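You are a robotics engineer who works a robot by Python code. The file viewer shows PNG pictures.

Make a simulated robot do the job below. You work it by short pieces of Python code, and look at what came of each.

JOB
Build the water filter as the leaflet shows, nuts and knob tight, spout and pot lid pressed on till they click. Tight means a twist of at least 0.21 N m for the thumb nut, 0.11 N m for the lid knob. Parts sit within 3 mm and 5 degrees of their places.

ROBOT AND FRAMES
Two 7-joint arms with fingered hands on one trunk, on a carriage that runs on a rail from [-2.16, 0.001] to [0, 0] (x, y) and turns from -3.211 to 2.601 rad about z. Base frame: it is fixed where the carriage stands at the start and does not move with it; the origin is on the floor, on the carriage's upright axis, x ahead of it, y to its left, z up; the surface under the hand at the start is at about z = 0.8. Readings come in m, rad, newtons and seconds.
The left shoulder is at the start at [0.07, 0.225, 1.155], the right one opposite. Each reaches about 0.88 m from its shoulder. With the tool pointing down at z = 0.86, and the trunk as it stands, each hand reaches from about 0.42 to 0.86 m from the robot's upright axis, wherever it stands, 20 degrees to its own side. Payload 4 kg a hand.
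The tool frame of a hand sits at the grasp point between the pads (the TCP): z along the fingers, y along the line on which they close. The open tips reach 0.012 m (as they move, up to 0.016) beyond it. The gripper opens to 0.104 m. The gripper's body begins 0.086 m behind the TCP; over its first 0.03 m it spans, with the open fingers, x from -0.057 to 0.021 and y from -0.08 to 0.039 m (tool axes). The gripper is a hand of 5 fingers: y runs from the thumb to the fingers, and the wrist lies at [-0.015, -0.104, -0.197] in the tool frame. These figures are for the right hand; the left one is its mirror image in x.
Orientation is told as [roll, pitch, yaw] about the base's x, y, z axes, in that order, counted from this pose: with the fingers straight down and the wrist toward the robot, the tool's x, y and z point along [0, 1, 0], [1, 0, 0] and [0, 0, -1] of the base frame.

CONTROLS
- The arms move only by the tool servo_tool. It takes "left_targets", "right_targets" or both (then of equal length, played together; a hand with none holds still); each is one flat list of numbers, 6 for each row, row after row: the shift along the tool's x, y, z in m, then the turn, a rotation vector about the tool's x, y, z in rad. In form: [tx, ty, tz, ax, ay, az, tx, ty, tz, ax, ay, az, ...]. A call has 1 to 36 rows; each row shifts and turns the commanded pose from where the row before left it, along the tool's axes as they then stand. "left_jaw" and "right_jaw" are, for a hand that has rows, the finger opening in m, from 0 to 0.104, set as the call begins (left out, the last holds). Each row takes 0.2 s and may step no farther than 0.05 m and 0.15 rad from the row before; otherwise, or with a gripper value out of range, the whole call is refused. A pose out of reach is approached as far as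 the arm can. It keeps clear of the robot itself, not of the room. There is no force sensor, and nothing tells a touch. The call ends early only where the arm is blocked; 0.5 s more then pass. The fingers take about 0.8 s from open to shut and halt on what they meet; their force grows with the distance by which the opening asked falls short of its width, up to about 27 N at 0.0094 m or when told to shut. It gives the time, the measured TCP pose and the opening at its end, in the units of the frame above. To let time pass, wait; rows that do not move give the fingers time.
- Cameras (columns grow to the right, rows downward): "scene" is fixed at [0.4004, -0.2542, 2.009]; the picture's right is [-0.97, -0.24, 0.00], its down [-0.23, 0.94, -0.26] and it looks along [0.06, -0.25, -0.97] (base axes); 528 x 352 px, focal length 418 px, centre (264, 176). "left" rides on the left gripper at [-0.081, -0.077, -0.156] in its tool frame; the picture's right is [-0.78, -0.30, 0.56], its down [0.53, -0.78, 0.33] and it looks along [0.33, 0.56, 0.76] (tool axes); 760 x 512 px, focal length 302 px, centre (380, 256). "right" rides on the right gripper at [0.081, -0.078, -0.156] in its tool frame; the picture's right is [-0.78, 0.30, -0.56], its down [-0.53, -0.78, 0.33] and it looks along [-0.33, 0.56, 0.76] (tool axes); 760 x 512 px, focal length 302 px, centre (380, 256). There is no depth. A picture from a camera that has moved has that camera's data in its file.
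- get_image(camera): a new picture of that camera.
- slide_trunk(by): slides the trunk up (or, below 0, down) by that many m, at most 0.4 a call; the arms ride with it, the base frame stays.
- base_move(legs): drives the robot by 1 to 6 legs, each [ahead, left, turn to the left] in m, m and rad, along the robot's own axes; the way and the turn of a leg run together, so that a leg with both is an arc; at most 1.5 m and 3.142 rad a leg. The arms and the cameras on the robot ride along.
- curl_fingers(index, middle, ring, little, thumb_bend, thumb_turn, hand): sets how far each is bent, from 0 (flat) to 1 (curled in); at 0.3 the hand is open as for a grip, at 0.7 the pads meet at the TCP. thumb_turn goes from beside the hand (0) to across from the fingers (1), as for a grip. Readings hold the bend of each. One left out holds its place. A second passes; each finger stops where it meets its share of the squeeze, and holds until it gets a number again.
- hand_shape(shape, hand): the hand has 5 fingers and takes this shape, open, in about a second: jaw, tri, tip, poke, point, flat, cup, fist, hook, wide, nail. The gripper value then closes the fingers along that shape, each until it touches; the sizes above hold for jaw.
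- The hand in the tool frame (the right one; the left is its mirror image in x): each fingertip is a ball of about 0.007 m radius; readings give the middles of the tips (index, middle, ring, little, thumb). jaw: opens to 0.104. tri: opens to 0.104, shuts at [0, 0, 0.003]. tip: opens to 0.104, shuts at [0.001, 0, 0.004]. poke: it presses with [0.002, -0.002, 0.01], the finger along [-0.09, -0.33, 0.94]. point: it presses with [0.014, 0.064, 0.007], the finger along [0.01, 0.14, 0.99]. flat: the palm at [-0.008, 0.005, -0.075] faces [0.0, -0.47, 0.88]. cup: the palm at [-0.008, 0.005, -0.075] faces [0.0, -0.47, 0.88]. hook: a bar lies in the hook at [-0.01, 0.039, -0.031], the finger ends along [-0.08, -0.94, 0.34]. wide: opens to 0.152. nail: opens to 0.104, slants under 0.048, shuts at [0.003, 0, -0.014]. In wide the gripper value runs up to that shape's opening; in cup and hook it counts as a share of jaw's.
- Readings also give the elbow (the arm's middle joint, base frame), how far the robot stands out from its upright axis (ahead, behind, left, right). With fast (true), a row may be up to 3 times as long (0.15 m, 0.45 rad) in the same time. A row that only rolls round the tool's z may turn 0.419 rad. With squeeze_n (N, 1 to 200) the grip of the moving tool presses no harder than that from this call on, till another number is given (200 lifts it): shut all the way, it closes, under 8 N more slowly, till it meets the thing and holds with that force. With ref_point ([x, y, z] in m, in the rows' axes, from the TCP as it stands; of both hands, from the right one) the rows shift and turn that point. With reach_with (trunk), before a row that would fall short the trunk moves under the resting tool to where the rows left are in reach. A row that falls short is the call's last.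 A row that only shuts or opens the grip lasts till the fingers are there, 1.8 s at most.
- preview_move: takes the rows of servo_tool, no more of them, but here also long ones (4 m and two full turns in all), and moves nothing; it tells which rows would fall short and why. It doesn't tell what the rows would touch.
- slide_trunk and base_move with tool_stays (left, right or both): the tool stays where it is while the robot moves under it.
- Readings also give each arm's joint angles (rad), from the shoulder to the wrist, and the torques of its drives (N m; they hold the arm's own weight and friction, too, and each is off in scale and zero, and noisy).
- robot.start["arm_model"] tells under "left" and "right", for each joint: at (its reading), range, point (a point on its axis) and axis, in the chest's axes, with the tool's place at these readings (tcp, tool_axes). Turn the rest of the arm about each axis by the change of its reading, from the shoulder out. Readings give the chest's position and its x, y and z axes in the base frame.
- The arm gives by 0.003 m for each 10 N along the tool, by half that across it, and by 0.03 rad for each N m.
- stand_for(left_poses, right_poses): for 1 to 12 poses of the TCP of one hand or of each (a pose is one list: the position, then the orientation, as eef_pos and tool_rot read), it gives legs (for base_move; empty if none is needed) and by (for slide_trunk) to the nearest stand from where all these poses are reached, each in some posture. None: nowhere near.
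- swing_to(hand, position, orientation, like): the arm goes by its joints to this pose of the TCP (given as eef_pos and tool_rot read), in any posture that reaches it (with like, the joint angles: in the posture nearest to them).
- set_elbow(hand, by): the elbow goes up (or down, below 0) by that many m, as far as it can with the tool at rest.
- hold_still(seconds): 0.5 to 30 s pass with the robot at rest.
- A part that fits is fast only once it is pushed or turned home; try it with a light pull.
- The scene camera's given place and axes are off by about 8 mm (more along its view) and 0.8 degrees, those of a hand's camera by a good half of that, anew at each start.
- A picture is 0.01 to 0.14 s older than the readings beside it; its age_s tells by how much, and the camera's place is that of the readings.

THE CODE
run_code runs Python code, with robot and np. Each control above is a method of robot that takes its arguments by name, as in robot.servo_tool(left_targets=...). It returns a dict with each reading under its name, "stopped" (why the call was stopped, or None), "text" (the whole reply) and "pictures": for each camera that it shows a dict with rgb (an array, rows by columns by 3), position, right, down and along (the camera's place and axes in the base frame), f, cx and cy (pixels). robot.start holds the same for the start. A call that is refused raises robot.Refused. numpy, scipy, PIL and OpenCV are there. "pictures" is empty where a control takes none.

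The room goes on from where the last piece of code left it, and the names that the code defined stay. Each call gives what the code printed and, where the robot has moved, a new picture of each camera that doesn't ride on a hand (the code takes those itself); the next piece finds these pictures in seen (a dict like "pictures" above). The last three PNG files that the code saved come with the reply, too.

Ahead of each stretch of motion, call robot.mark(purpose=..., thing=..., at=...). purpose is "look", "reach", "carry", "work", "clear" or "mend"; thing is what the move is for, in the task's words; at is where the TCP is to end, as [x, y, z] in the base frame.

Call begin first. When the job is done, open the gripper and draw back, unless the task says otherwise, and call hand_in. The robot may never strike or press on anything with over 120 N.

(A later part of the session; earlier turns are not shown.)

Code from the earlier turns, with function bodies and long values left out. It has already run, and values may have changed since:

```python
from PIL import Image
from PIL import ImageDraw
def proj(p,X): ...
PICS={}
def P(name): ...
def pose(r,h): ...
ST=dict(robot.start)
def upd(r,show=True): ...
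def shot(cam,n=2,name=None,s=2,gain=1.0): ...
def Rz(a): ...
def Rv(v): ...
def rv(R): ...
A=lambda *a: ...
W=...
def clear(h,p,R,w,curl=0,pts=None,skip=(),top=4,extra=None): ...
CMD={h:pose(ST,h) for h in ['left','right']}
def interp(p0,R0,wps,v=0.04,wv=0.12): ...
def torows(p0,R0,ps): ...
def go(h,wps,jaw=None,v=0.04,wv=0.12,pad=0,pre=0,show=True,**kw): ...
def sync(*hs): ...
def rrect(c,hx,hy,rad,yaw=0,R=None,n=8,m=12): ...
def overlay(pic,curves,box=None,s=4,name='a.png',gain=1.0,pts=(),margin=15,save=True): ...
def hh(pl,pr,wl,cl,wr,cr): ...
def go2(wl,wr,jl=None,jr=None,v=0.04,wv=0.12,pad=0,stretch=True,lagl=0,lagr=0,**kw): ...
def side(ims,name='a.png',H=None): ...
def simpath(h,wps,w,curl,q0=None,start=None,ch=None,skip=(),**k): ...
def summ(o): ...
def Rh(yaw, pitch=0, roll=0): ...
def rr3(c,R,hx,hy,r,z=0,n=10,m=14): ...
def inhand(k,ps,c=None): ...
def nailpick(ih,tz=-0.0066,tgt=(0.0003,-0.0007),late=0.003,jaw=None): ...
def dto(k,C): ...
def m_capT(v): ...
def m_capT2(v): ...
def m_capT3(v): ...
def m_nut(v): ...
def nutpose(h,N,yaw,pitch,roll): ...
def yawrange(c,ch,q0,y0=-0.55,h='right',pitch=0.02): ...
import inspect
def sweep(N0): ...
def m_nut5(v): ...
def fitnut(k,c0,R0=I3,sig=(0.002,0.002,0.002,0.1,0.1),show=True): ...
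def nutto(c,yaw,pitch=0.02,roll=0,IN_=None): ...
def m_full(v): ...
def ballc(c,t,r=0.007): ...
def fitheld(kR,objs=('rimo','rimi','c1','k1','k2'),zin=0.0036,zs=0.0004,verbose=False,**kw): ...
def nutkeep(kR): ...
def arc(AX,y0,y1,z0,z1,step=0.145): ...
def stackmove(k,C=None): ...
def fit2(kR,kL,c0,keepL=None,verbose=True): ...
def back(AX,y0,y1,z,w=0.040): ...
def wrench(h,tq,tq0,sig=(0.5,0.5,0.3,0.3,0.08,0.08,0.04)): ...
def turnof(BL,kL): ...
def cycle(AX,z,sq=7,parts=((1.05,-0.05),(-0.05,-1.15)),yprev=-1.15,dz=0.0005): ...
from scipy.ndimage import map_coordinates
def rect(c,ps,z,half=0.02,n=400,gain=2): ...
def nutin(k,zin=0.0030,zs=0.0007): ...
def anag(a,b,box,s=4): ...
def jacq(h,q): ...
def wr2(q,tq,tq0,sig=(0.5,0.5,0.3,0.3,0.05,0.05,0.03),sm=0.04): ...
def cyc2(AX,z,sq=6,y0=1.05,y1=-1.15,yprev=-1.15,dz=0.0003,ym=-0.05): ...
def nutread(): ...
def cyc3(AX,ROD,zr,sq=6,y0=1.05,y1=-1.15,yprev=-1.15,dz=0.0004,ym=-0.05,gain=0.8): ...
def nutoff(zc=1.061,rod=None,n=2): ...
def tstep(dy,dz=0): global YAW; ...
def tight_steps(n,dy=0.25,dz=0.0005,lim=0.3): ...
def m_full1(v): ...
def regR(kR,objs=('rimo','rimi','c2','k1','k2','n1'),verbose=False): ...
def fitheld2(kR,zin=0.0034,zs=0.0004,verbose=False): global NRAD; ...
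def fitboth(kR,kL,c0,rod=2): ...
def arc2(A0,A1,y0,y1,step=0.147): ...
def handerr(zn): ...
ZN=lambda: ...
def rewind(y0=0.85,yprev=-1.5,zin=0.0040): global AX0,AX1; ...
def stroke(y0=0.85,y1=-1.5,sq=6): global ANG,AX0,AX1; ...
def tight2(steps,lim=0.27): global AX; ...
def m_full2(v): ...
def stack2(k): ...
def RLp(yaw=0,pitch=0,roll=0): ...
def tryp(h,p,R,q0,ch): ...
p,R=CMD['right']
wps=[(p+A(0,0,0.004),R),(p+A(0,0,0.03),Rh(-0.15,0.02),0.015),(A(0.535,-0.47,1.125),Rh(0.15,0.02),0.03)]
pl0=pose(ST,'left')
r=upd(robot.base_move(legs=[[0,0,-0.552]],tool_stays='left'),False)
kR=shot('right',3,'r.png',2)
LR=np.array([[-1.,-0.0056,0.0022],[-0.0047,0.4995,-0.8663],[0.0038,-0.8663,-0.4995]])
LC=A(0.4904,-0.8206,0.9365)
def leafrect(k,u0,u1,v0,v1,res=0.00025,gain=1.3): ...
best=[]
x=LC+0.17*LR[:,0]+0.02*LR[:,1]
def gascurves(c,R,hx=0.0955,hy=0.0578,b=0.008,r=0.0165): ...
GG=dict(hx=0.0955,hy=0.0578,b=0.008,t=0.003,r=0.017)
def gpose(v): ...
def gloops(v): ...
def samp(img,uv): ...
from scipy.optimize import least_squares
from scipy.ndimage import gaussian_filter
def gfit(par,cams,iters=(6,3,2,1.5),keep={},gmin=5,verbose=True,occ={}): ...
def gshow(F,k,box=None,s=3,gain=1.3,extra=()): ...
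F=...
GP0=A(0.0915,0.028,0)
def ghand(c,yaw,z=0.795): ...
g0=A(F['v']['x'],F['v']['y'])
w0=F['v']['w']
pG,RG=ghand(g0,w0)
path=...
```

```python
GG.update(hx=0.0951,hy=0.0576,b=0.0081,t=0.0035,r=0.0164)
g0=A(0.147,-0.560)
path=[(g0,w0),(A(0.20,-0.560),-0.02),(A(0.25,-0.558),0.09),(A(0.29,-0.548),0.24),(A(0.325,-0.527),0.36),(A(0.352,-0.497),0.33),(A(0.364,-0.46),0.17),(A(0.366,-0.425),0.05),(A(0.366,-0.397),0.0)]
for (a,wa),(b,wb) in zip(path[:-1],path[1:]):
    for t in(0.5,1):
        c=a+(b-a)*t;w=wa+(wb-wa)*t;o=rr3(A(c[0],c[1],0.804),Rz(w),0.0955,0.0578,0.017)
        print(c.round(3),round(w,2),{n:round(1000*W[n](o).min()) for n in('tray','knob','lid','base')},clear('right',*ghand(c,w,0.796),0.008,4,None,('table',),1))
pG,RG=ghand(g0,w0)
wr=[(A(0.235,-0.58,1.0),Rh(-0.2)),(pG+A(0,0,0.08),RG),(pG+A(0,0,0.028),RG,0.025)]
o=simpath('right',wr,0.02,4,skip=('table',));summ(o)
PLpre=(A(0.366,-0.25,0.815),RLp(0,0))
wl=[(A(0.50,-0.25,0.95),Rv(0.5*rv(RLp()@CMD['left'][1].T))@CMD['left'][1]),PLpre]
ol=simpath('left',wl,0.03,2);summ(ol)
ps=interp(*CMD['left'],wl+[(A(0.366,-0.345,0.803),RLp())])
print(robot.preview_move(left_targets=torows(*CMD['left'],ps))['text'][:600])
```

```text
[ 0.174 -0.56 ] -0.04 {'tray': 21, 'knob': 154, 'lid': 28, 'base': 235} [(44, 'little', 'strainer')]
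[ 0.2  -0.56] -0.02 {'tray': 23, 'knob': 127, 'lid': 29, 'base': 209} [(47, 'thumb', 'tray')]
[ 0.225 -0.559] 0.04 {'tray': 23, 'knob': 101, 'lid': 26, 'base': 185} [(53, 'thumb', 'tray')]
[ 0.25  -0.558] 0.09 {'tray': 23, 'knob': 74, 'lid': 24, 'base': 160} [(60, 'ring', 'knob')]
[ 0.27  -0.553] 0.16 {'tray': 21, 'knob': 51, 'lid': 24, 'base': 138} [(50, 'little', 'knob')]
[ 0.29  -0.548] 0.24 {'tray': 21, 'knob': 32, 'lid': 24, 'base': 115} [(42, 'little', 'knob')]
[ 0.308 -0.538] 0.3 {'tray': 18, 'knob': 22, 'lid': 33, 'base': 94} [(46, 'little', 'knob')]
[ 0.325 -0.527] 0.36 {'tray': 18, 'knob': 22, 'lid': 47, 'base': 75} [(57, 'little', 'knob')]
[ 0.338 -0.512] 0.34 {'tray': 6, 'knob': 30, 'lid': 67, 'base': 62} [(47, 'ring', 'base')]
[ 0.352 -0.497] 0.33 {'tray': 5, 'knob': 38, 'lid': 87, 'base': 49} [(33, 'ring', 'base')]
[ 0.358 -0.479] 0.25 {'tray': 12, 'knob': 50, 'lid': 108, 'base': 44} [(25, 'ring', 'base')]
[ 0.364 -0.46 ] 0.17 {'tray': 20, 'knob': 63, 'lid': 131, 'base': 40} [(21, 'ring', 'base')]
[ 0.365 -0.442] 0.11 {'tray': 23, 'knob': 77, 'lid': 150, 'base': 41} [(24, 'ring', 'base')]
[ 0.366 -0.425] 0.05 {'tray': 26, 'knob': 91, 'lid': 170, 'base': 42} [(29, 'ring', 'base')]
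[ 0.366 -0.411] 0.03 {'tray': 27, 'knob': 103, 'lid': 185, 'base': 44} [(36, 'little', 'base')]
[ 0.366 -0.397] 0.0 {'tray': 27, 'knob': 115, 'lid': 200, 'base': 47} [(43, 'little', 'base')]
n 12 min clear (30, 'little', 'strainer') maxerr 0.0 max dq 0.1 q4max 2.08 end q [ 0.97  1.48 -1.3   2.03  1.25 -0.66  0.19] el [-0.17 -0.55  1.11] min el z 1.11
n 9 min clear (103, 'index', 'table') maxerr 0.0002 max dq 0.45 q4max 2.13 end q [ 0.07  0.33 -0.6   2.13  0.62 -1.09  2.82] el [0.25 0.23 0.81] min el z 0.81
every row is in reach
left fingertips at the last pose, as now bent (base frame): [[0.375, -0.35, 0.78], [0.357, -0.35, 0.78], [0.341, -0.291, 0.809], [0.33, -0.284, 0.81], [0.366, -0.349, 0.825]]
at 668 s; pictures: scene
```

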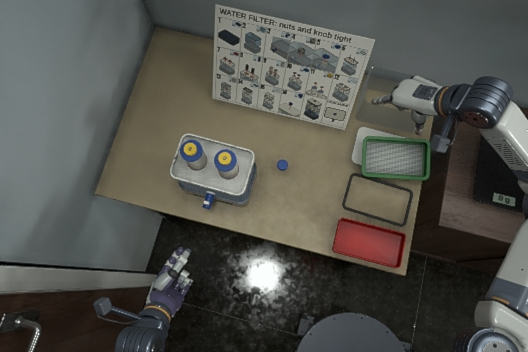

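```python
path[4]=(A(0.329,-0.53),0.34);path[5]=(A(0.358,-0.505),0.30);path[6]=(A(0.366,-0.465),0.16)
PLpre=(A(0.366,-0.265,0.815),RLp(0,0));wl=[wl[0],PLpre]
print(hh(PLpre,ghand(*path[-1]),0.03,2,0.008,4))
go2(wl,wr,0.034,0.02,pad=1)
kR=shot('right',3,'r.png',2);kL=shot('left',3,'l.png',2)
F=gfit(dict(x=(0.147,0.004),y=(-0.560,0.004),z=(0.8025,0.0007),w=(-0.057,0.03)),{kR:P(kR)})
c,R=gpose(F['v']);ih=inhand(kR,(c+R@A(0.0951-0.004,0.028,-0.00175),R));print(ih[0]*1000,ih[1].round(3),ST['right_fingertips'])
side([gshow(F,kR)],'a.png',800)
```

```text
[(86, 'thumb', 'cam'), (94, 'thumb', 'thumb'), (99, 'index', 'thumb'), (108, 'middle', 'thumb')]
left t 671.6 pos [ 0.3664 -0.2652  0.8146] err mm [ 0.4 -0.2 -0.4] rot err [ 0.002 -0.002 -0.002] w 0.0324 
  q [0.152, 0.36, -0.696, 2.101, 0.604, -1.052, 2.908] el [0.2797, 0.2262, 0.8176]
right t 671.6 pos [ 0.2392 -0.5357  0.8229] err mm [-0.8  1.6 -0.1] rot err [ 0.001  0.001 -0.003] w 0.0196 
  q [0.941, 1.485, -1.274, 2.037, 1.244, -0.663, 0.202] el [-0.1727, -0.5482, 1.1102]
pic R370
pic L371
x=0.1448±0.0001  y=-0.5613±0.0001  z=0.8040±0.0002  w=-0.0576±0.0014 n [48, 55] res 0.23
[-1.8128 -2.1388 20.174 ] [[ 0.004  1.    -0.001]
 [ 1.    -0.004 -0.003]
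 [-0.003 -0.001 -1.   ]] [[0.0027, 0.0175, -0.0137], [-0.0092, -0.004, -0.0473], [-0.025, -0.0074, -0.0549], [-0.0356, -0.0079, -0.0609], [0.0018, -0.0184, -0.0156]]
at 672 s; pictures: scene, r.png, l.png, a.png
```

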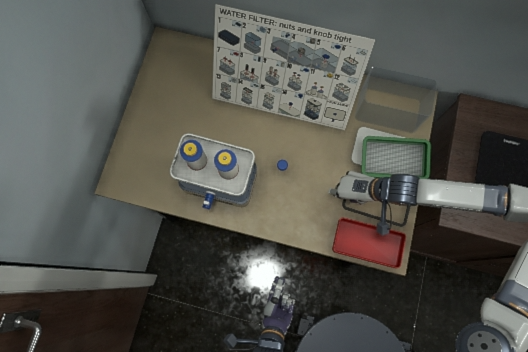

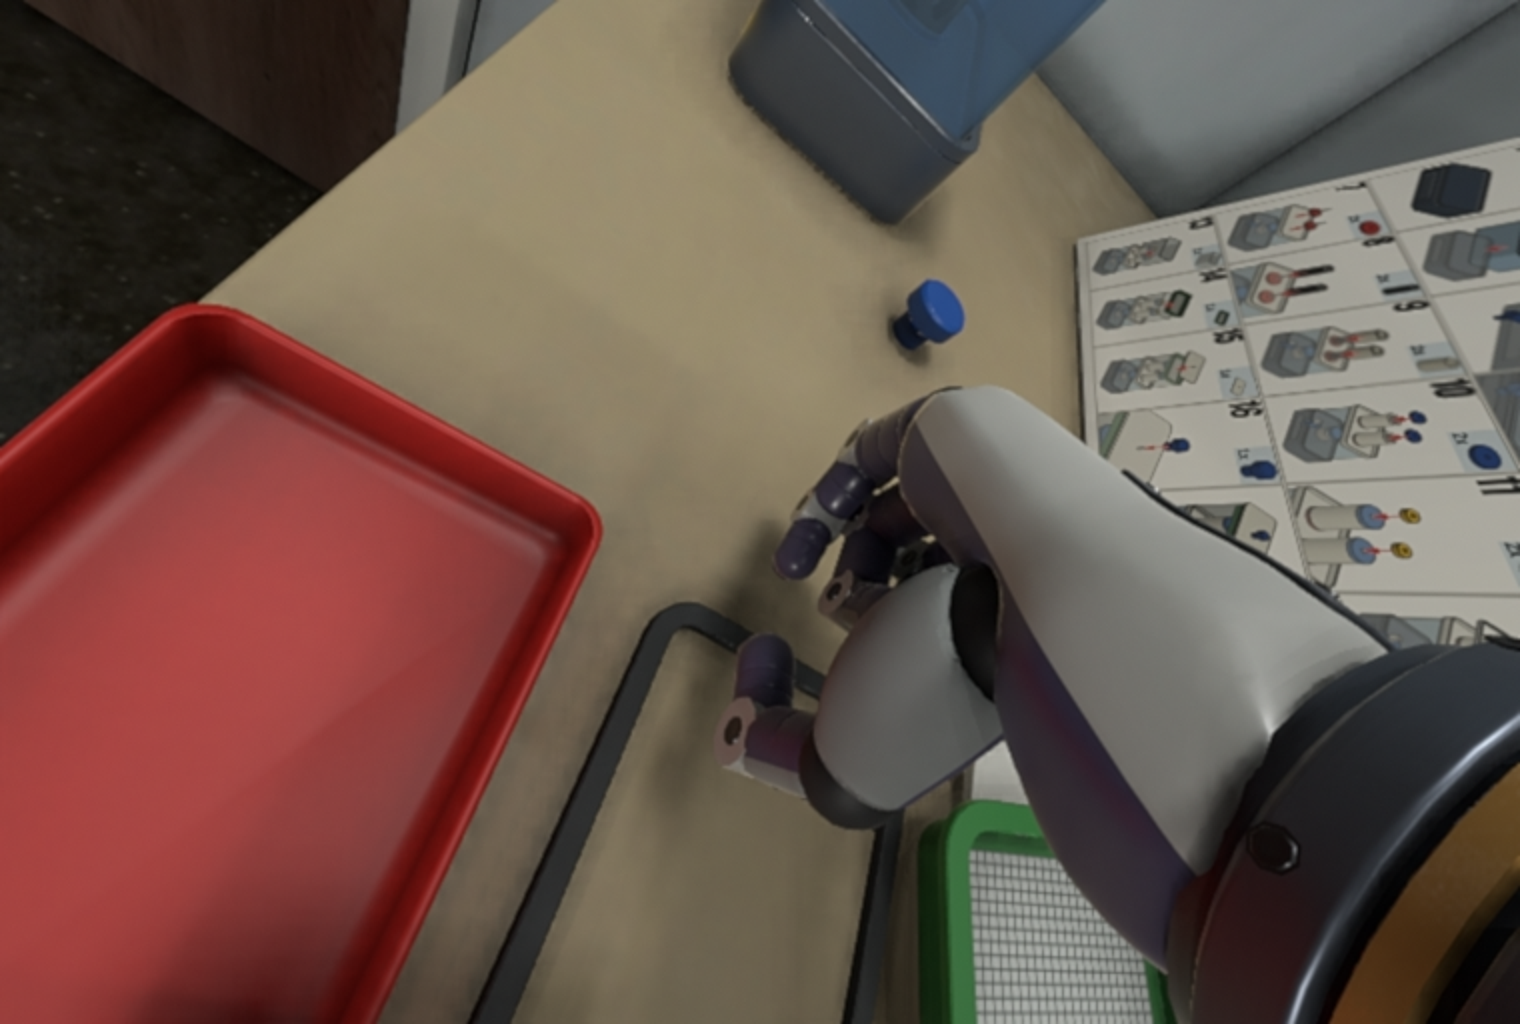

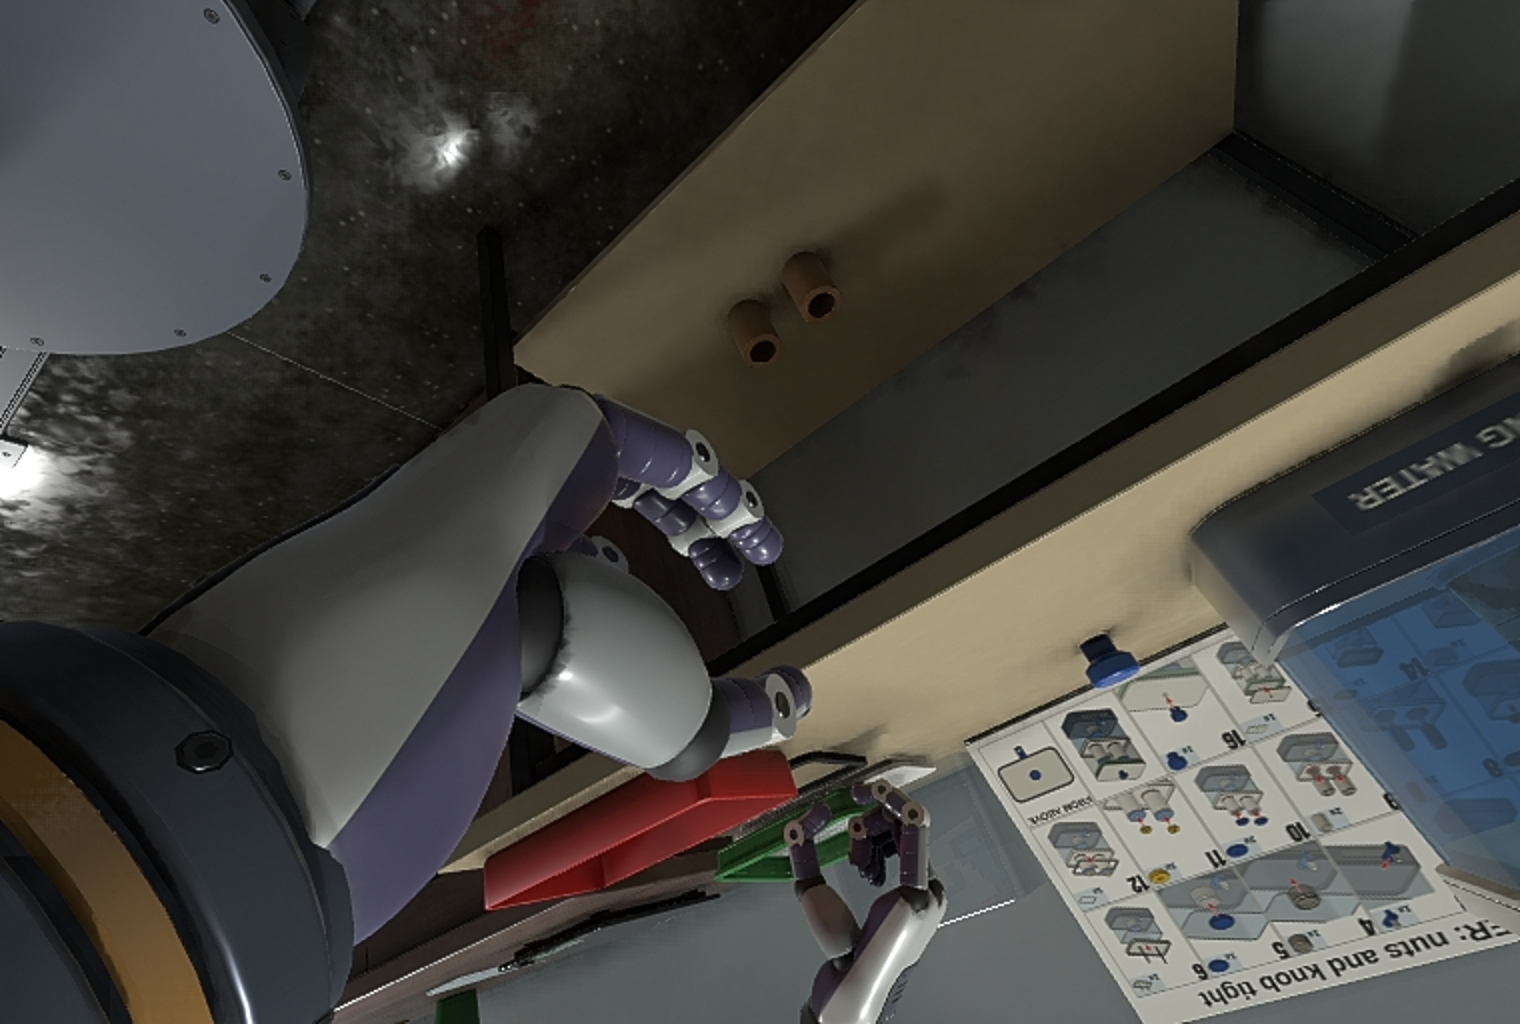

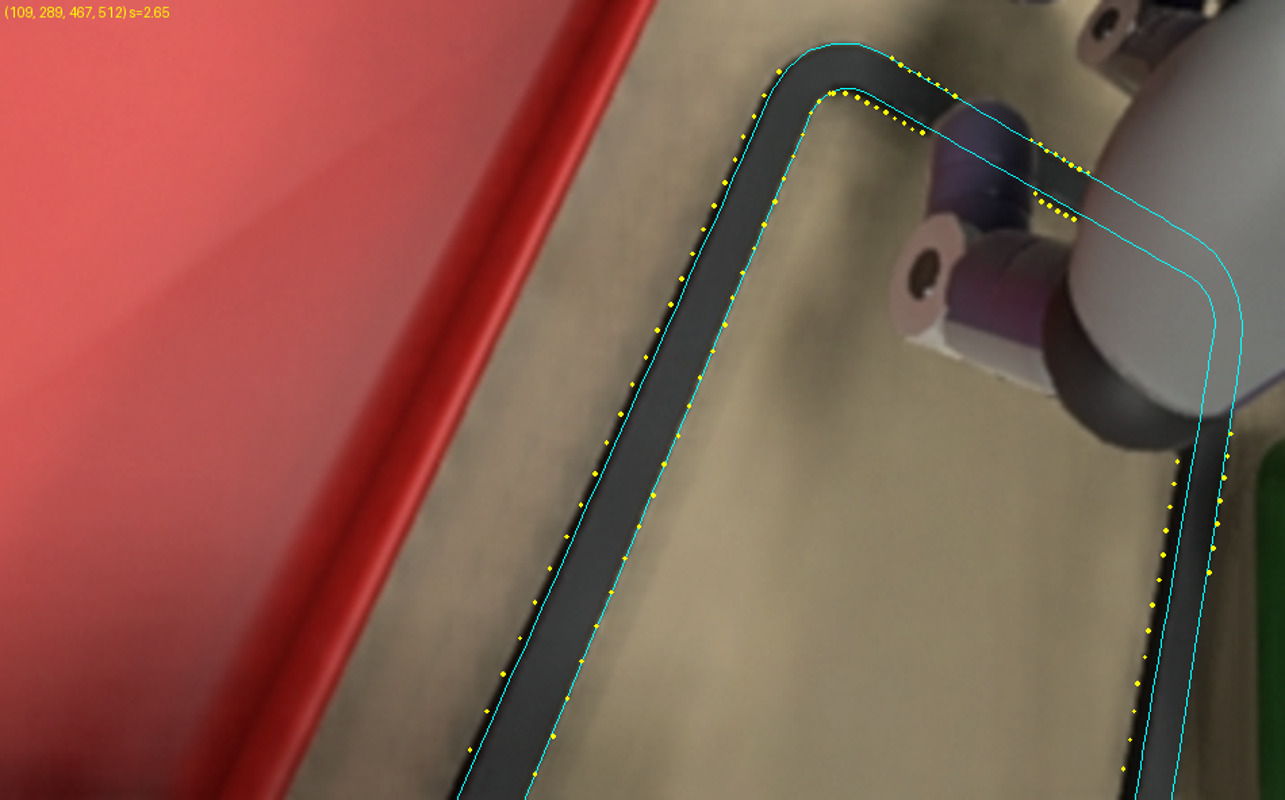

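```python
F=gfit(dict(x=(0.1448,0.004),y=(-0.561,0.004),z=(0.8035,0.001),w=(-0.057,0.03),b=(0.008,0.001),t=(0.005,0.002),hy=(0.0576,0.0004)),{kR:P(kR)},iters=(3,2,1.5,1.5))
F2=gfit(dict(x=(0.148,0.004),y=(-0.5604,0.004),z=(0.8035,0.002),w=(-0.0575,0.03),hx=(0.0951,0.001),hy=(0.0576,0.001),b=(F['v']['b'],0.0003),t=(F['v']['t'],0.0003),r=(0.017,0.003)),{'R368':P('R368')})
t_=F['v']['t'];c,R=gpose(F['v']);ih=inhand(kR,(c+R@A(0.0951-F['v']['b']/2,0.028,-t_/2),R));print(ih[0]*1000,c[2]-t_/2)
side([gshow(F,kR,box=(200,285,440,512),s=4)],'a.png',900)
```

```text
x=0.1447±0.0003  y=-0.5615±0.0005  z=0.8037±0.0008  w=-0.0566±0.0014  b=0.0078±0.0002  t=0.0047±0.0004  hy=0.0576±0.0003 n [48, 55] res 0.14
x=0.1482±0.0001  y=-0.5604±0.0001  z=0.8033±0.0018  w=-0.0572±0.0009  hx=0.0949±0.0004  hy=0.0574±0.0002  b=0.0079±0.0001  t=0.0047±0.0003  r=0.0163±0.0004 n [120, 144] res 0.24
[-1.9691 -2.1638 21.0182] 0.8013778252854327
at 672 s; pictures: a.png
```

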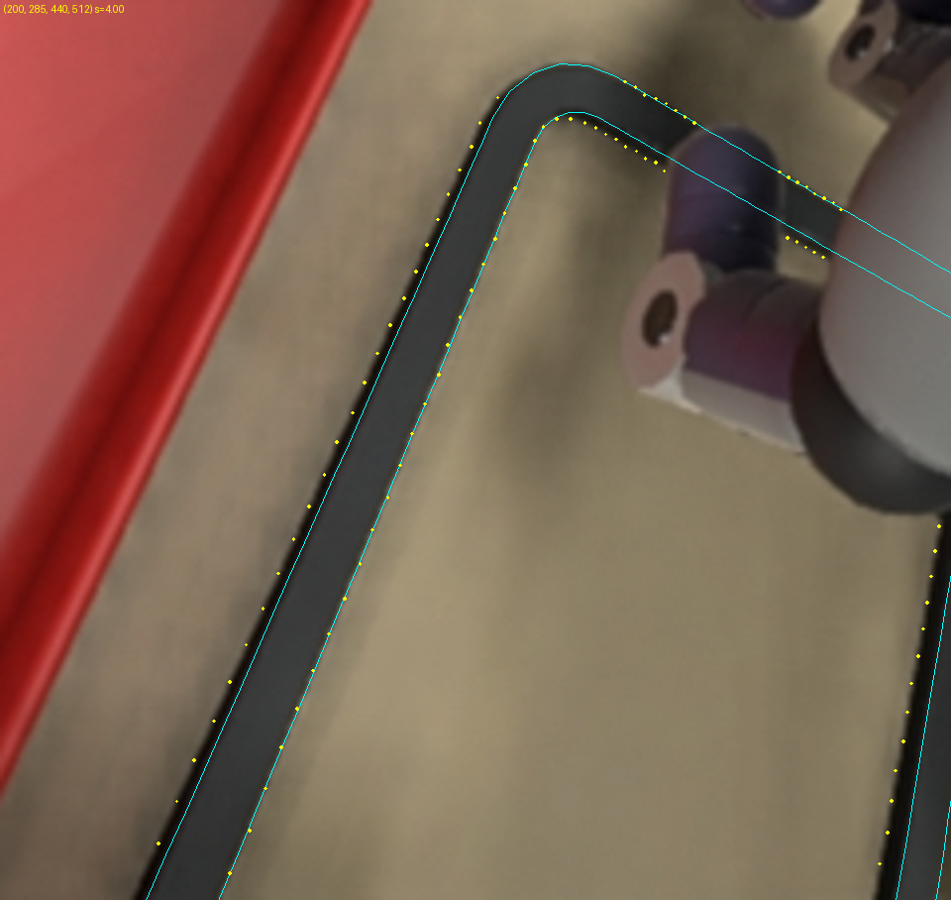

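```python
GG.update(b=0.0078,t=0.0048,hx=0.0951,hy=0.0575)
nailpick(A(0.0003,ih[0][1],ih[0][2]),tz=-0.0066,tgt=(0.0003,-0.0005),late=0.002)
kR=shot('right',2);kL=shot('left',2)
side([overlay(kR,[],box=(310,250,460,400),s=5,save=False,gain=2),overlay(kL,[],box=(370,350,480,440),s=8,save=False,gain=1.5)],'a.png',720)
print(ST['right_gripper_width'])
```

```text
pos [ 0.2377 -0.5357  0.7962] err [-0.6  1.5 -1.2] rot [ 0.001  0.001 -0.003] F [ 2.3 -0.7 -2.3] w 0.0196
pos [ 0.2376 -0.5377  0.7947] err [-0.7 -0.5 -0.7] rot [ 0.001  0.001 -0.003] F [ 3.1 -1.  -2.7] w 0.0051
[0.0036, 0.0063, -0.0149] [0.002, -0.0125, -0.0162]
pic R372
pic L373
0.0051
at 674 s; pictures: scene, a.png
```

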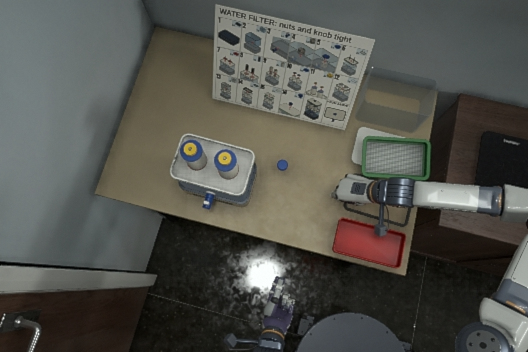

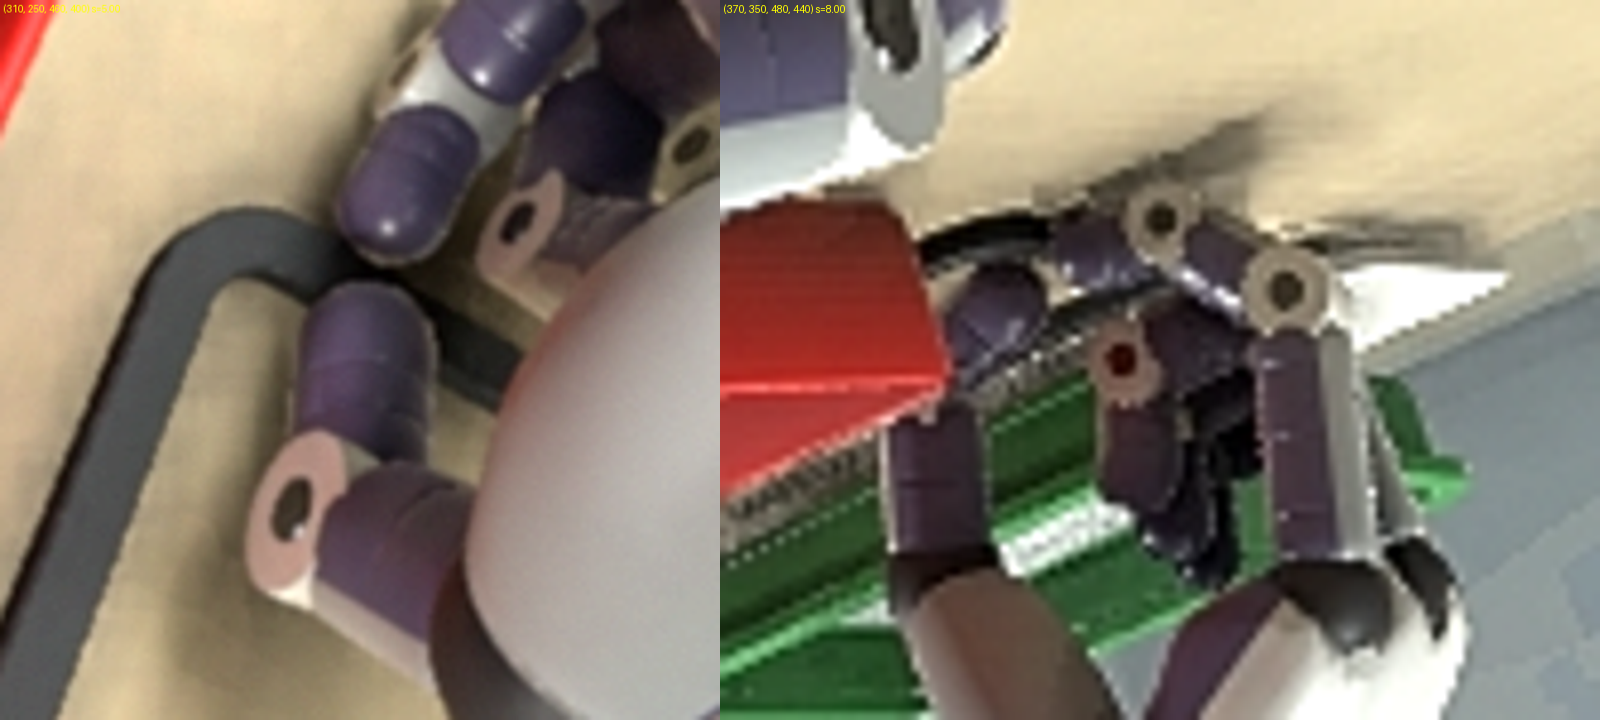

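```python
robot.mark(purpose='work',thing='gasket (slide it to the table edge)',at=[0.457,-0.369,0.795])
def ginhand(k,c0,w0_,z0=0.8037):
    F=gfit(dict(x=(c0[0],0.004),y=(c0[1],0.004),z=(z0,0.001),w=(w0_,0.05),bb=(0,0.01)),{k:P(k)},iters=(8,5,3,2,1.5))
    return F,inhand(k,gpose(F['v']))
F,ih0=ginhand(kR,A(0.1448,-0.5613),-0.057);print(ih0[0]*1000)
pc,Rc=CMD['right'];gc=pc+Rc@ih0[0];gw=np.arctan2((Rc@ih0[1])[1,0],(Rc@ih0[1])[0,0]);print(gc,gw)
def ghand2(c,w,dz=0.0007):
    M=Rz(w-gw);p=A(c[0],c[1],gc[2])+M@(pc-gc);p[2]=pc[2]+dz;return p,M@Rc
go('right',[ghand2(*path[1])+(0.012,),ghand2(*path[2])+(0.018,)])
kR=shot('right',2);F,ih=ginhand(kR,*path[2]);print(ih[0]*1000,rv(ih0[1].T@ih[1]),ST['right_gripper_width'])
side([gshow(F,kR)],'a.png',700)
```

```text
x=0.1411±0.0001  y=-0.5598±0.0001  z=0.8047±0.0003  w=-0.0501±0.0030  bb=0.0039±0.0060 n [41, 50] res 0.22
[-29.6249 -95.2195  -8.924 ]
[ 0.1415 -0.5613  0.8043] -0.04642879200706531
right t 676.1 pos [ 0.342  -0.52    0.7949] err mm [-0.6  1.  -1.2] rot err [ 0.003  0.001 -0.001] w 0.003 
  q [1.038, 1.15, -1.314, 1.778, 1.279, -0.745, 0.063] el [-0.0753, -0.5646, 1.0582] chest z 1.1324 
  tq [10.76, 5.88, 5.92, 2.33, -0.09, 0.68, 0.06]
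pic R374
x=0.2467±0.0002  y=-0.5496±0.0001  z=0.8036±0.0003  w=0.0113±0.0027  bb=-0.0012±0.0061 n [33, 49] res 0.19
[-22.2087 -97.3716  -7.9048] [-0.0033 -0.0036 -0.0778] 0.003
at 676 s; pictures: scene, a.png
```

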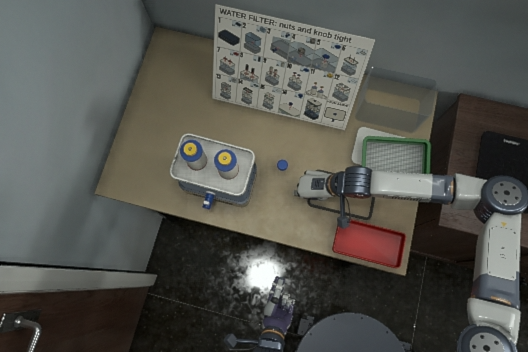

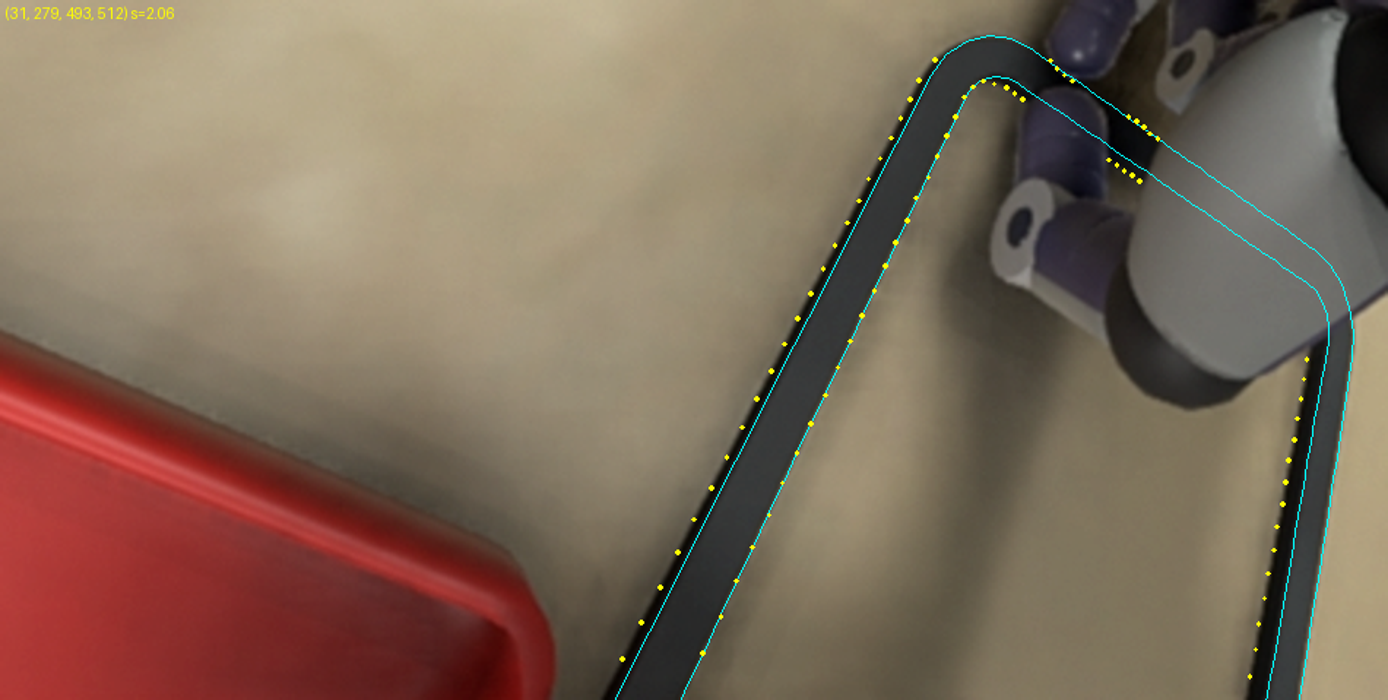

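```python
HIT=A(0.0914,0.0295,0)
def slidewps(pts,kk=3.1,lag0=0.0,v=0.016):
    out=[];pts=[(np.array(c,float),w) for c,w in pts];lags=[]
    for (a,wa),(b,wb) in zip(pts[:-1],pts[1:]):
        u=np.r_[b-a,0.075*(wb-wa)];u/=np.linalg.norm(u);r=-(Rz(wb)@HIT)[:2]
        lags.append(kk*(r[0]*-u[1]-r[1]*-u[0]-0.075*u[2]))
    for (b,wb),l in zip(pts[1:],lags):
        p,R=ghand2(b,wb);R=Rz(-l+lag0)@R;out.append((p,R,v,0.1))
    print('lags',np.round(lags,2));return out
pts=[((0.2467,-0.5496),0.011),((0.275,-0.552),0.14),((0.30,-0.547),0.25),((0.329,-0.53),0.33)]
wps=slidewps(pts)
o=simpath('right',wps,0.005,4,skip=('table',));summ(o)
go('right',wps)
kR=shot('right',2);F,ih=ginhand(kR,*pts[-1]);print(ih[0]*1000,rv(ih0[1].T@ih[1]),ST['right_gripper_width'])
kS=shot('scene',4)
side([gshow(F,kR,box=(0,100,560,512),s=2),overlay(kS,[],box=(230,130,420,270),s=6,save=False,gain=1.3)],'a.png',700)
```

```text
lags [-0.22 -0.17 -0.07]
n 8 min clear (36, 'little', 'knob') maxerr 0.0 max dq 0.15 q4max 1.73 end q [ 1.11  0.92 -1.33  1.59  1.49 -0.83 -0.33] el [ 0.   -0.55  1.04] min el z 1.038
right t 678.1 pos [ 0.4093 -0.4714  0.7957] err mm [-0.8  0.6 -0.4] rot err [0.005 0.002 0.003] w 0.003 
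  q [1.089, 0.916, -1.297, 1.588, 1.489, -0.843, -0.339] el [0.0011, -0.5534, 1.034] chest z 1.1324 
  tq [14.14, 2.82, 5.77, 2.53, 0.24, 1.0, 0.06]
pic R375
x=0.3314±0.0002  y=-0.5331±0.0001  z=0.8031±0.0003  w=0.3771±0.0030  bb=-0.0048±0.0064 n [33, 46] res 0.15
[-26.6173 -96.395   -8.0919] [-0.0068 -0.0058 -0.0312] 0.003
pic S376
at 678 s; pictures: scene, a.png
```

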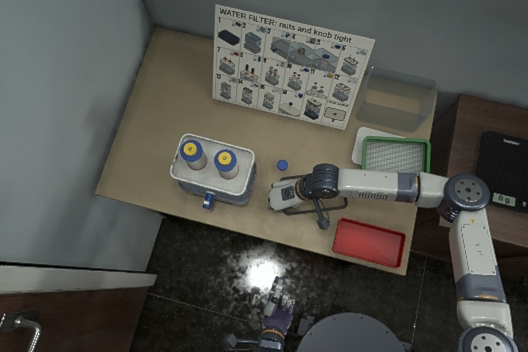

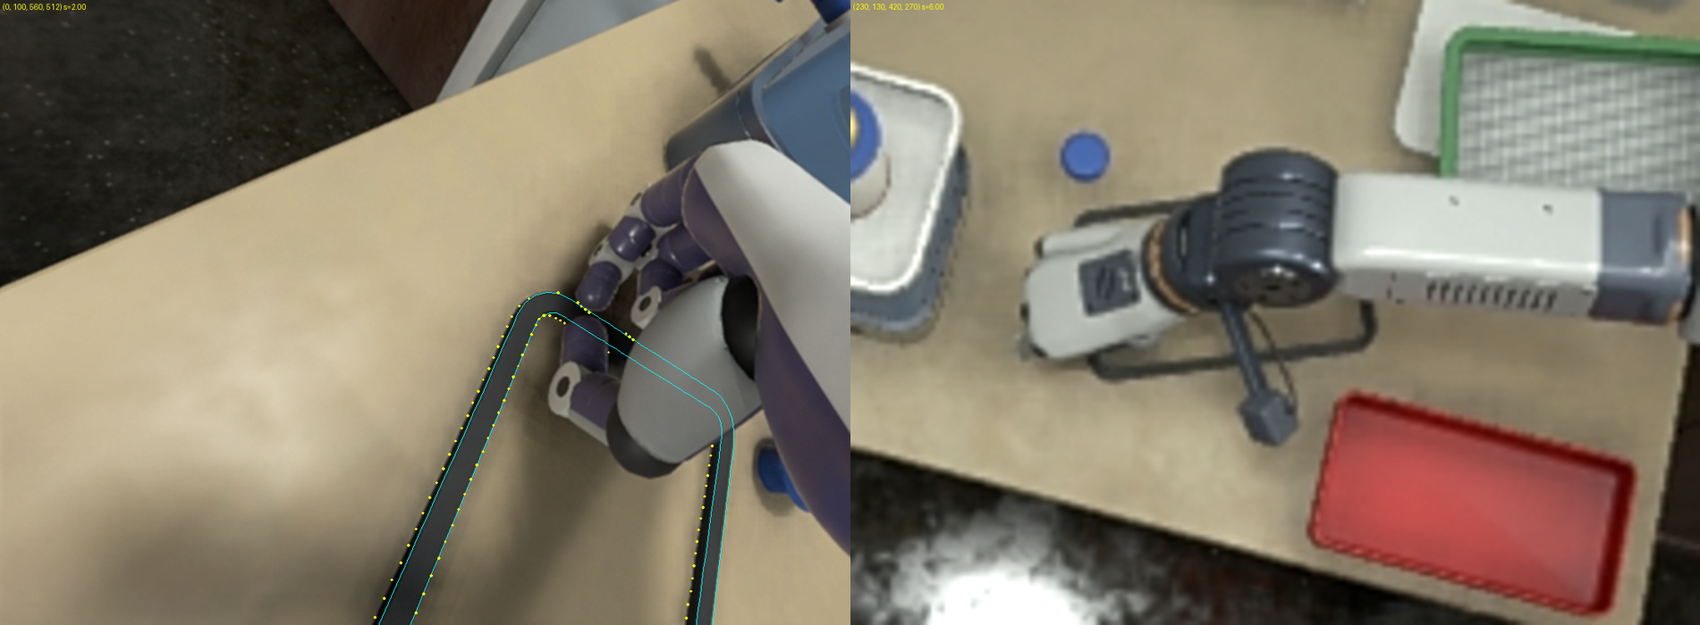

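```python
pts=[((0.3314,-0.5331),0.377),((0.358,-0.509),0.31),((0.367,-0.47),0.16),((0.367,-0.435),0.04)]
wps=slidewps(pts,kk=2.6,lag0=-0.02,v=0.014)
o=simpath('right',wps,0.005,4,skip=('table',));summ(o);print([t[5] for t in o])
go('right',wps)
kR=shot('right',2);F,ih=ginhand(kR,*pts[-1]);print(ih[0]*1000,rv(ih0[1].T@ih[1]),ST['right_gripper_width'])
kS=shot('scene',4)
edge=np.c_[np.linspace(0.25,0.7,90),np.full(90,-0.368),np.full(90,0.801)]
side([gshow(F,kR,box=(0,100,560,512),s=2,extra=[edge]),overlay(kS,[],box=(230,130,420,270),s=6,save=False,gain=1.3)],'a.png',700)
```

```text
lags [0.06 0.24 0.28]
n 9 min clear (17, 'index', 'base') maxerr 0.0 max dq 0.17 q4max 1.74 end q [ 1.08  0.7  -1.33  1.74  0.7  -1.1   0.89] el [ 0.07 -0.53  1.01] min el z 1.007
[(42, 'ring', 'base'), (33, 'ring', 'base'), (24, 'ring', 'base'), (22, 'index', 'base'), (19, 'index', 'base'), (18, 'index', 'base'), (17, 'index', 'base'), (19, 'ring', 'base'), (23, 'ring', 'base')]
right t 680.3 pos [ 0.4619 -0.4027  0.7968] err mm [ 0.6 -0.1  0.7] rot err [ 0.006 -0.003 -0.002] w 0.0033 
  q [1.07, 0.698, -1.318, 1.74, 0.705, -1.105, 0.883] el [0.0685, -0.525, 1.0081] chest z 1.1329 
  tq [14.06, 2.04, 5.93, 3.26, -0.16, 0.65, 0.07]
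pic R377
x=0.3638±0.0001  y=-0.4196±0.0002  z=0.8038±0.0003  w=-0.1167±0.0035  bb=-0.0070±0.0062 n [33, 46] res 0.23
[-42.6032 -90.1518  -7.9367] [-0.0044 -0.007   0.1404] 0.0033
pic S378
at 680 s; pictures: scene, a.png
```

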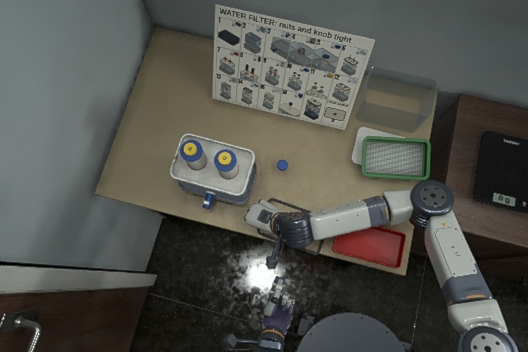

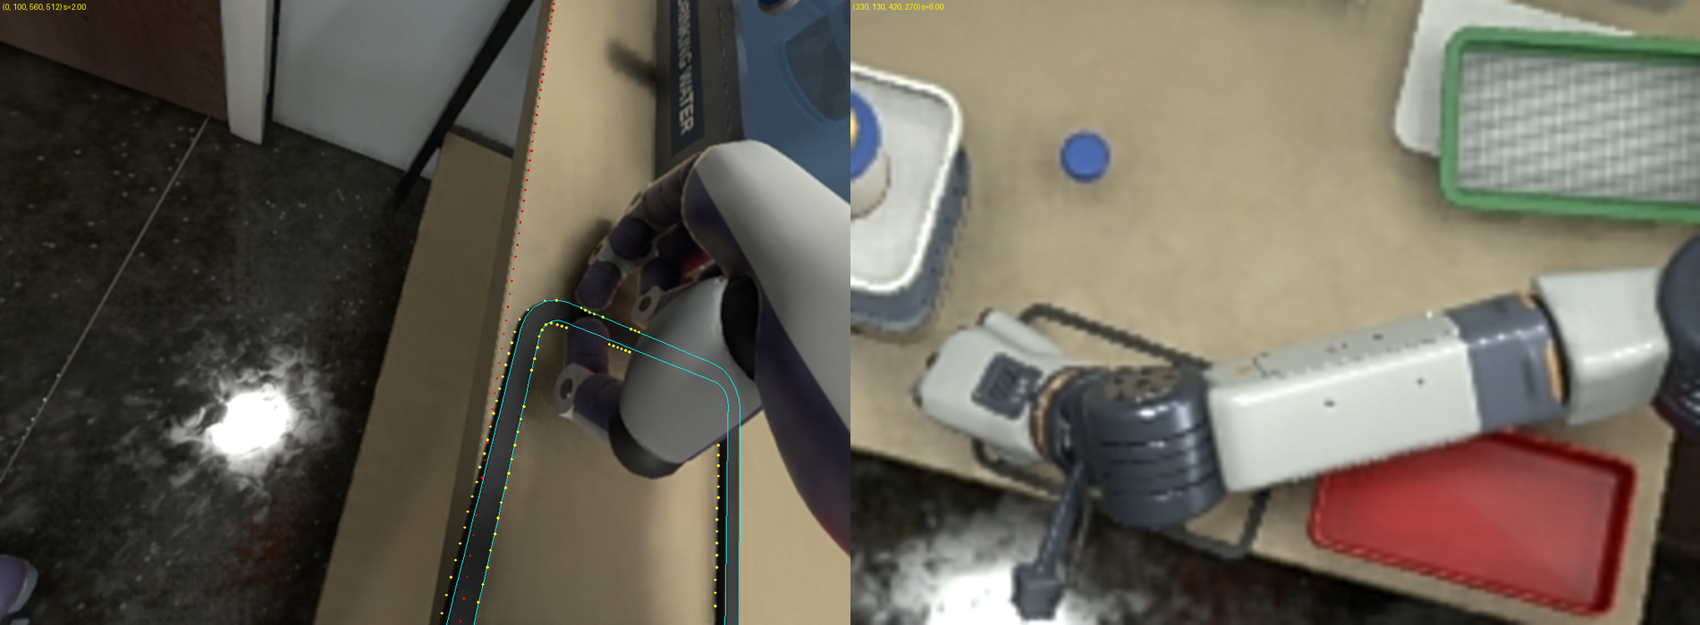

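```python
pts=[((0.3638,-0.4196),-0.117),((0.3655,-0.3945),-0.05)]
wps=slidewps(pts,kk=1.4,lag0=0,v=0.009)
go('right',wps)
kR=shot('right',2);F,ih=ginhand(kR,*pts[-1]);print(ih[0]*1000,rv(ih0[1].T@ih[1]),ST['right_gripper_width'])
kL=shot('left',3,'l.png',2)
edge[:,1]=-0.365
side([gshow(F,kR,box=(0,100,560,512),s=2,extra=[edge])],'a.png',700)
```

```text
lags [0.1]
right t 681.4 pos [ 0.462  -0.3705  0.7964] err mm [-0.4  0.2  0.3] rot err [ 0.    -0.003 -0.004] w 0.003 
  q [1.08, 0.672, -1.349, 1.773, 0.714, -1.086, 0.848] el [0.0749, -0.5217, 1.0078] chest z 1.1333 
  tq [13.86, 1.09, 4.89, 3.3, 0.09, 0.73, 0.03]
pic R379
x=0.3644±0.0002  y=-0.3911±0.0002  z=0.8020±0.0005  w=-0.0831±0.0040  bb=-0.0165±0.0086 n [38, 37] res 0.22
[-36.394  -92.9067  -7.5556] [-0.005  -0.0128  0.0735] 0.003
pic L380
at 681 s; pictures: scene, l.png, a.png
```

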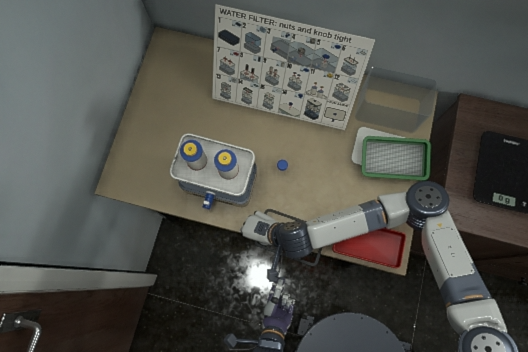

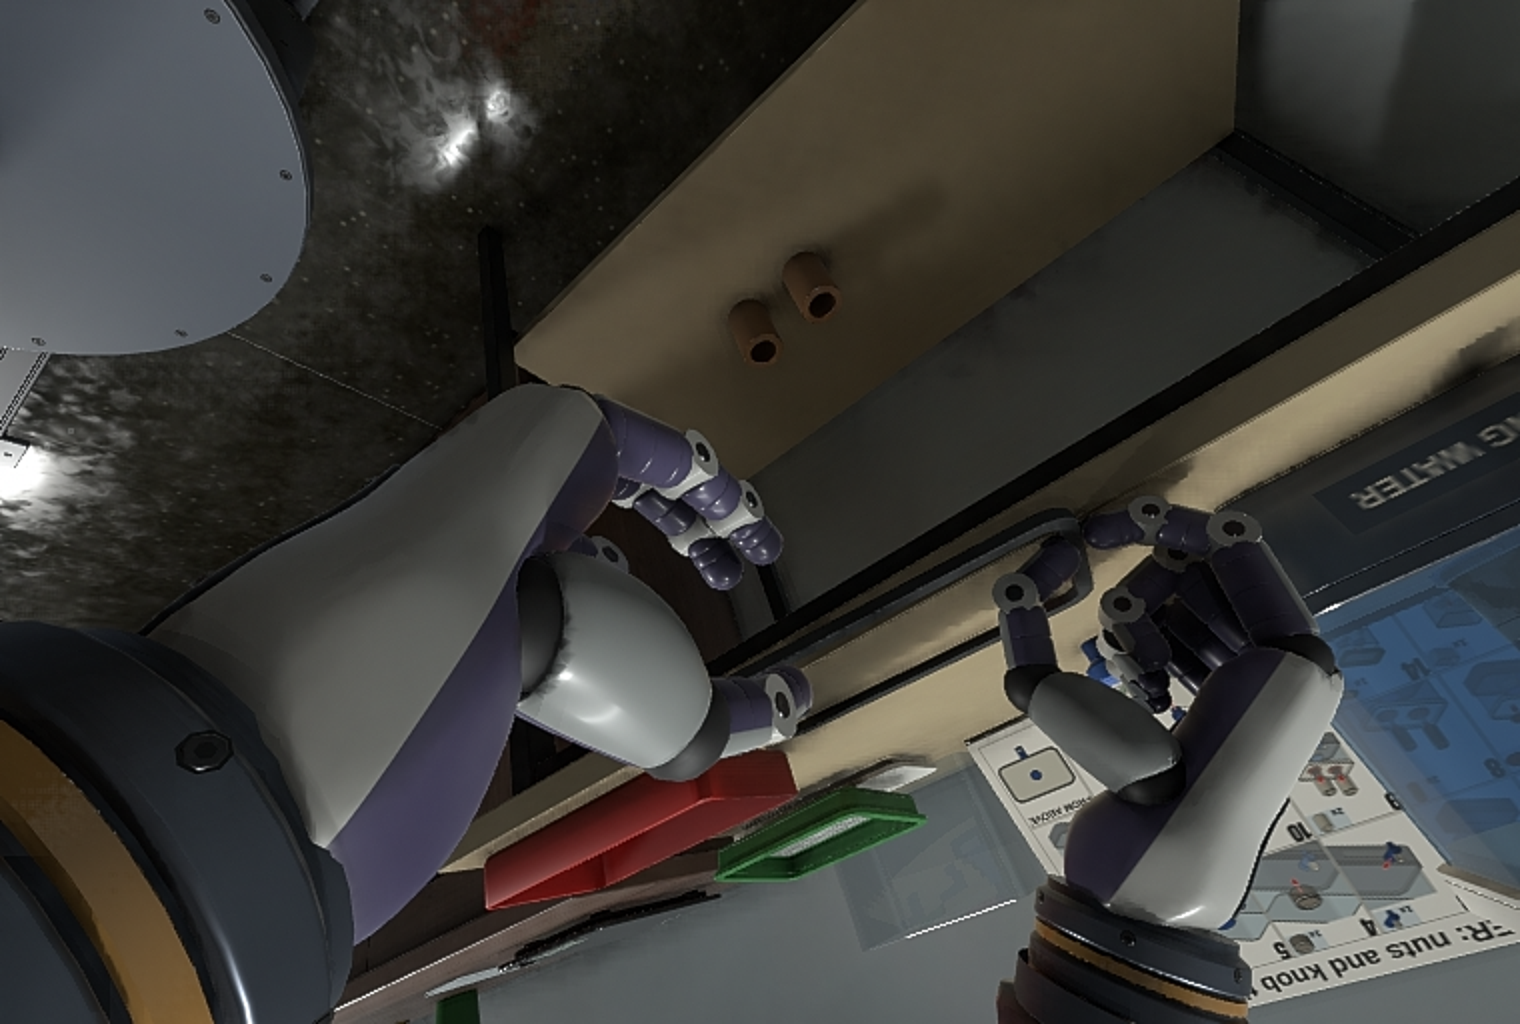

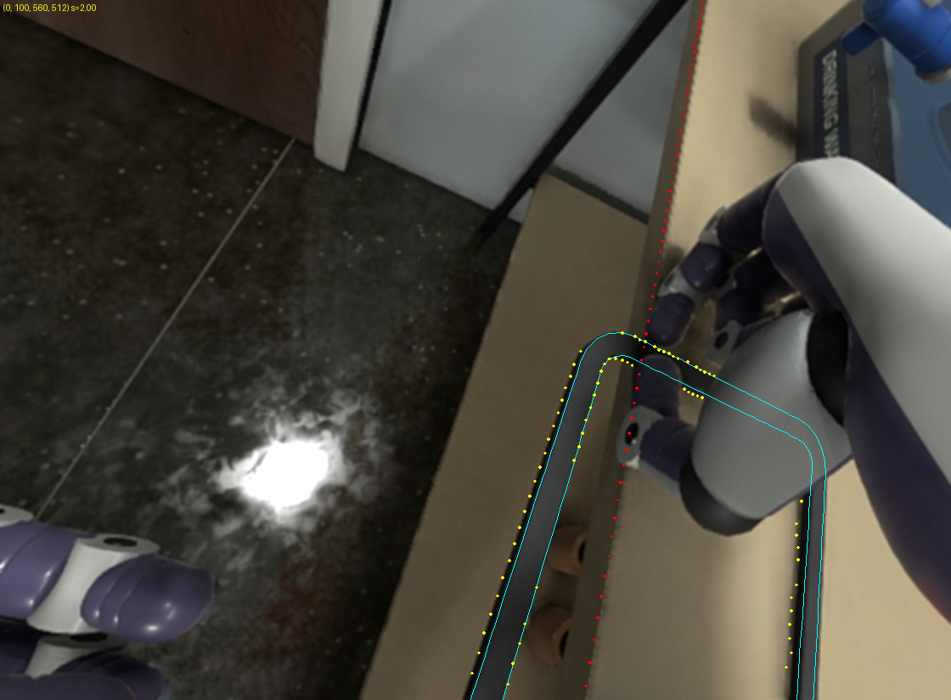

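```python
c,R=gpose(F['v']);wG=F['v']['w'];bar=c+Rz(wG)@A(0,0.0536,0);bar[2]=0.8035
RLg=RLp(wG,0);pLg=bar-RLg@A(0,-0.0005,0.0035)
print(pLg,hh((pLg,RLg),pose(ST,'right'),0.034,2,0.004,4),clear('left',pLg,RLg,0.034,2))
robot.mark(purpose='reach',thing='gasket',at=[float(x) for x in pLg.round(3)])
go('left',[(pLg-RLg[:,2]*0.035+A(0,0,0.003),RLg,0.02),(pLg-RLg[:,2]*0.008,RLg,0.012)],pad=1)
kR=shot('right',3,'r.png',2);kL=shot('left',3,'l.png',2)
```

```text
[ 0.3691 -0.3342  0.803 ] [(43, 'thumb', 'thumb'), (57, 'index', 'thumb'), (72, 'middle', 'thumb'), (73, 'flange', 'cam')] [(18, 'index', 'table'), (20, 'middle', 'table'), (29, 'thumb', 'table'), (57, 'ring', 'table')]
left t 682.7 pos [ 0.3698 -0.3275  0.8028] err mm [ 0.  -1.3 -0.2] rot err [ 0.    -0.001  0.   ] w 0.0324 
  q [0.237, 0.182, -0.688, 1.883, 0.653, -1.077, 2.737] el [0.2747, 0.1617, 0.8093] chest z 1.1334 
  tq [9.57, -3.92, 1.49, 5.9, 0.25, 0.65, 0.05]
pic R381
pic L382
at 683 s; pictures: scene, r.png, l.png
```

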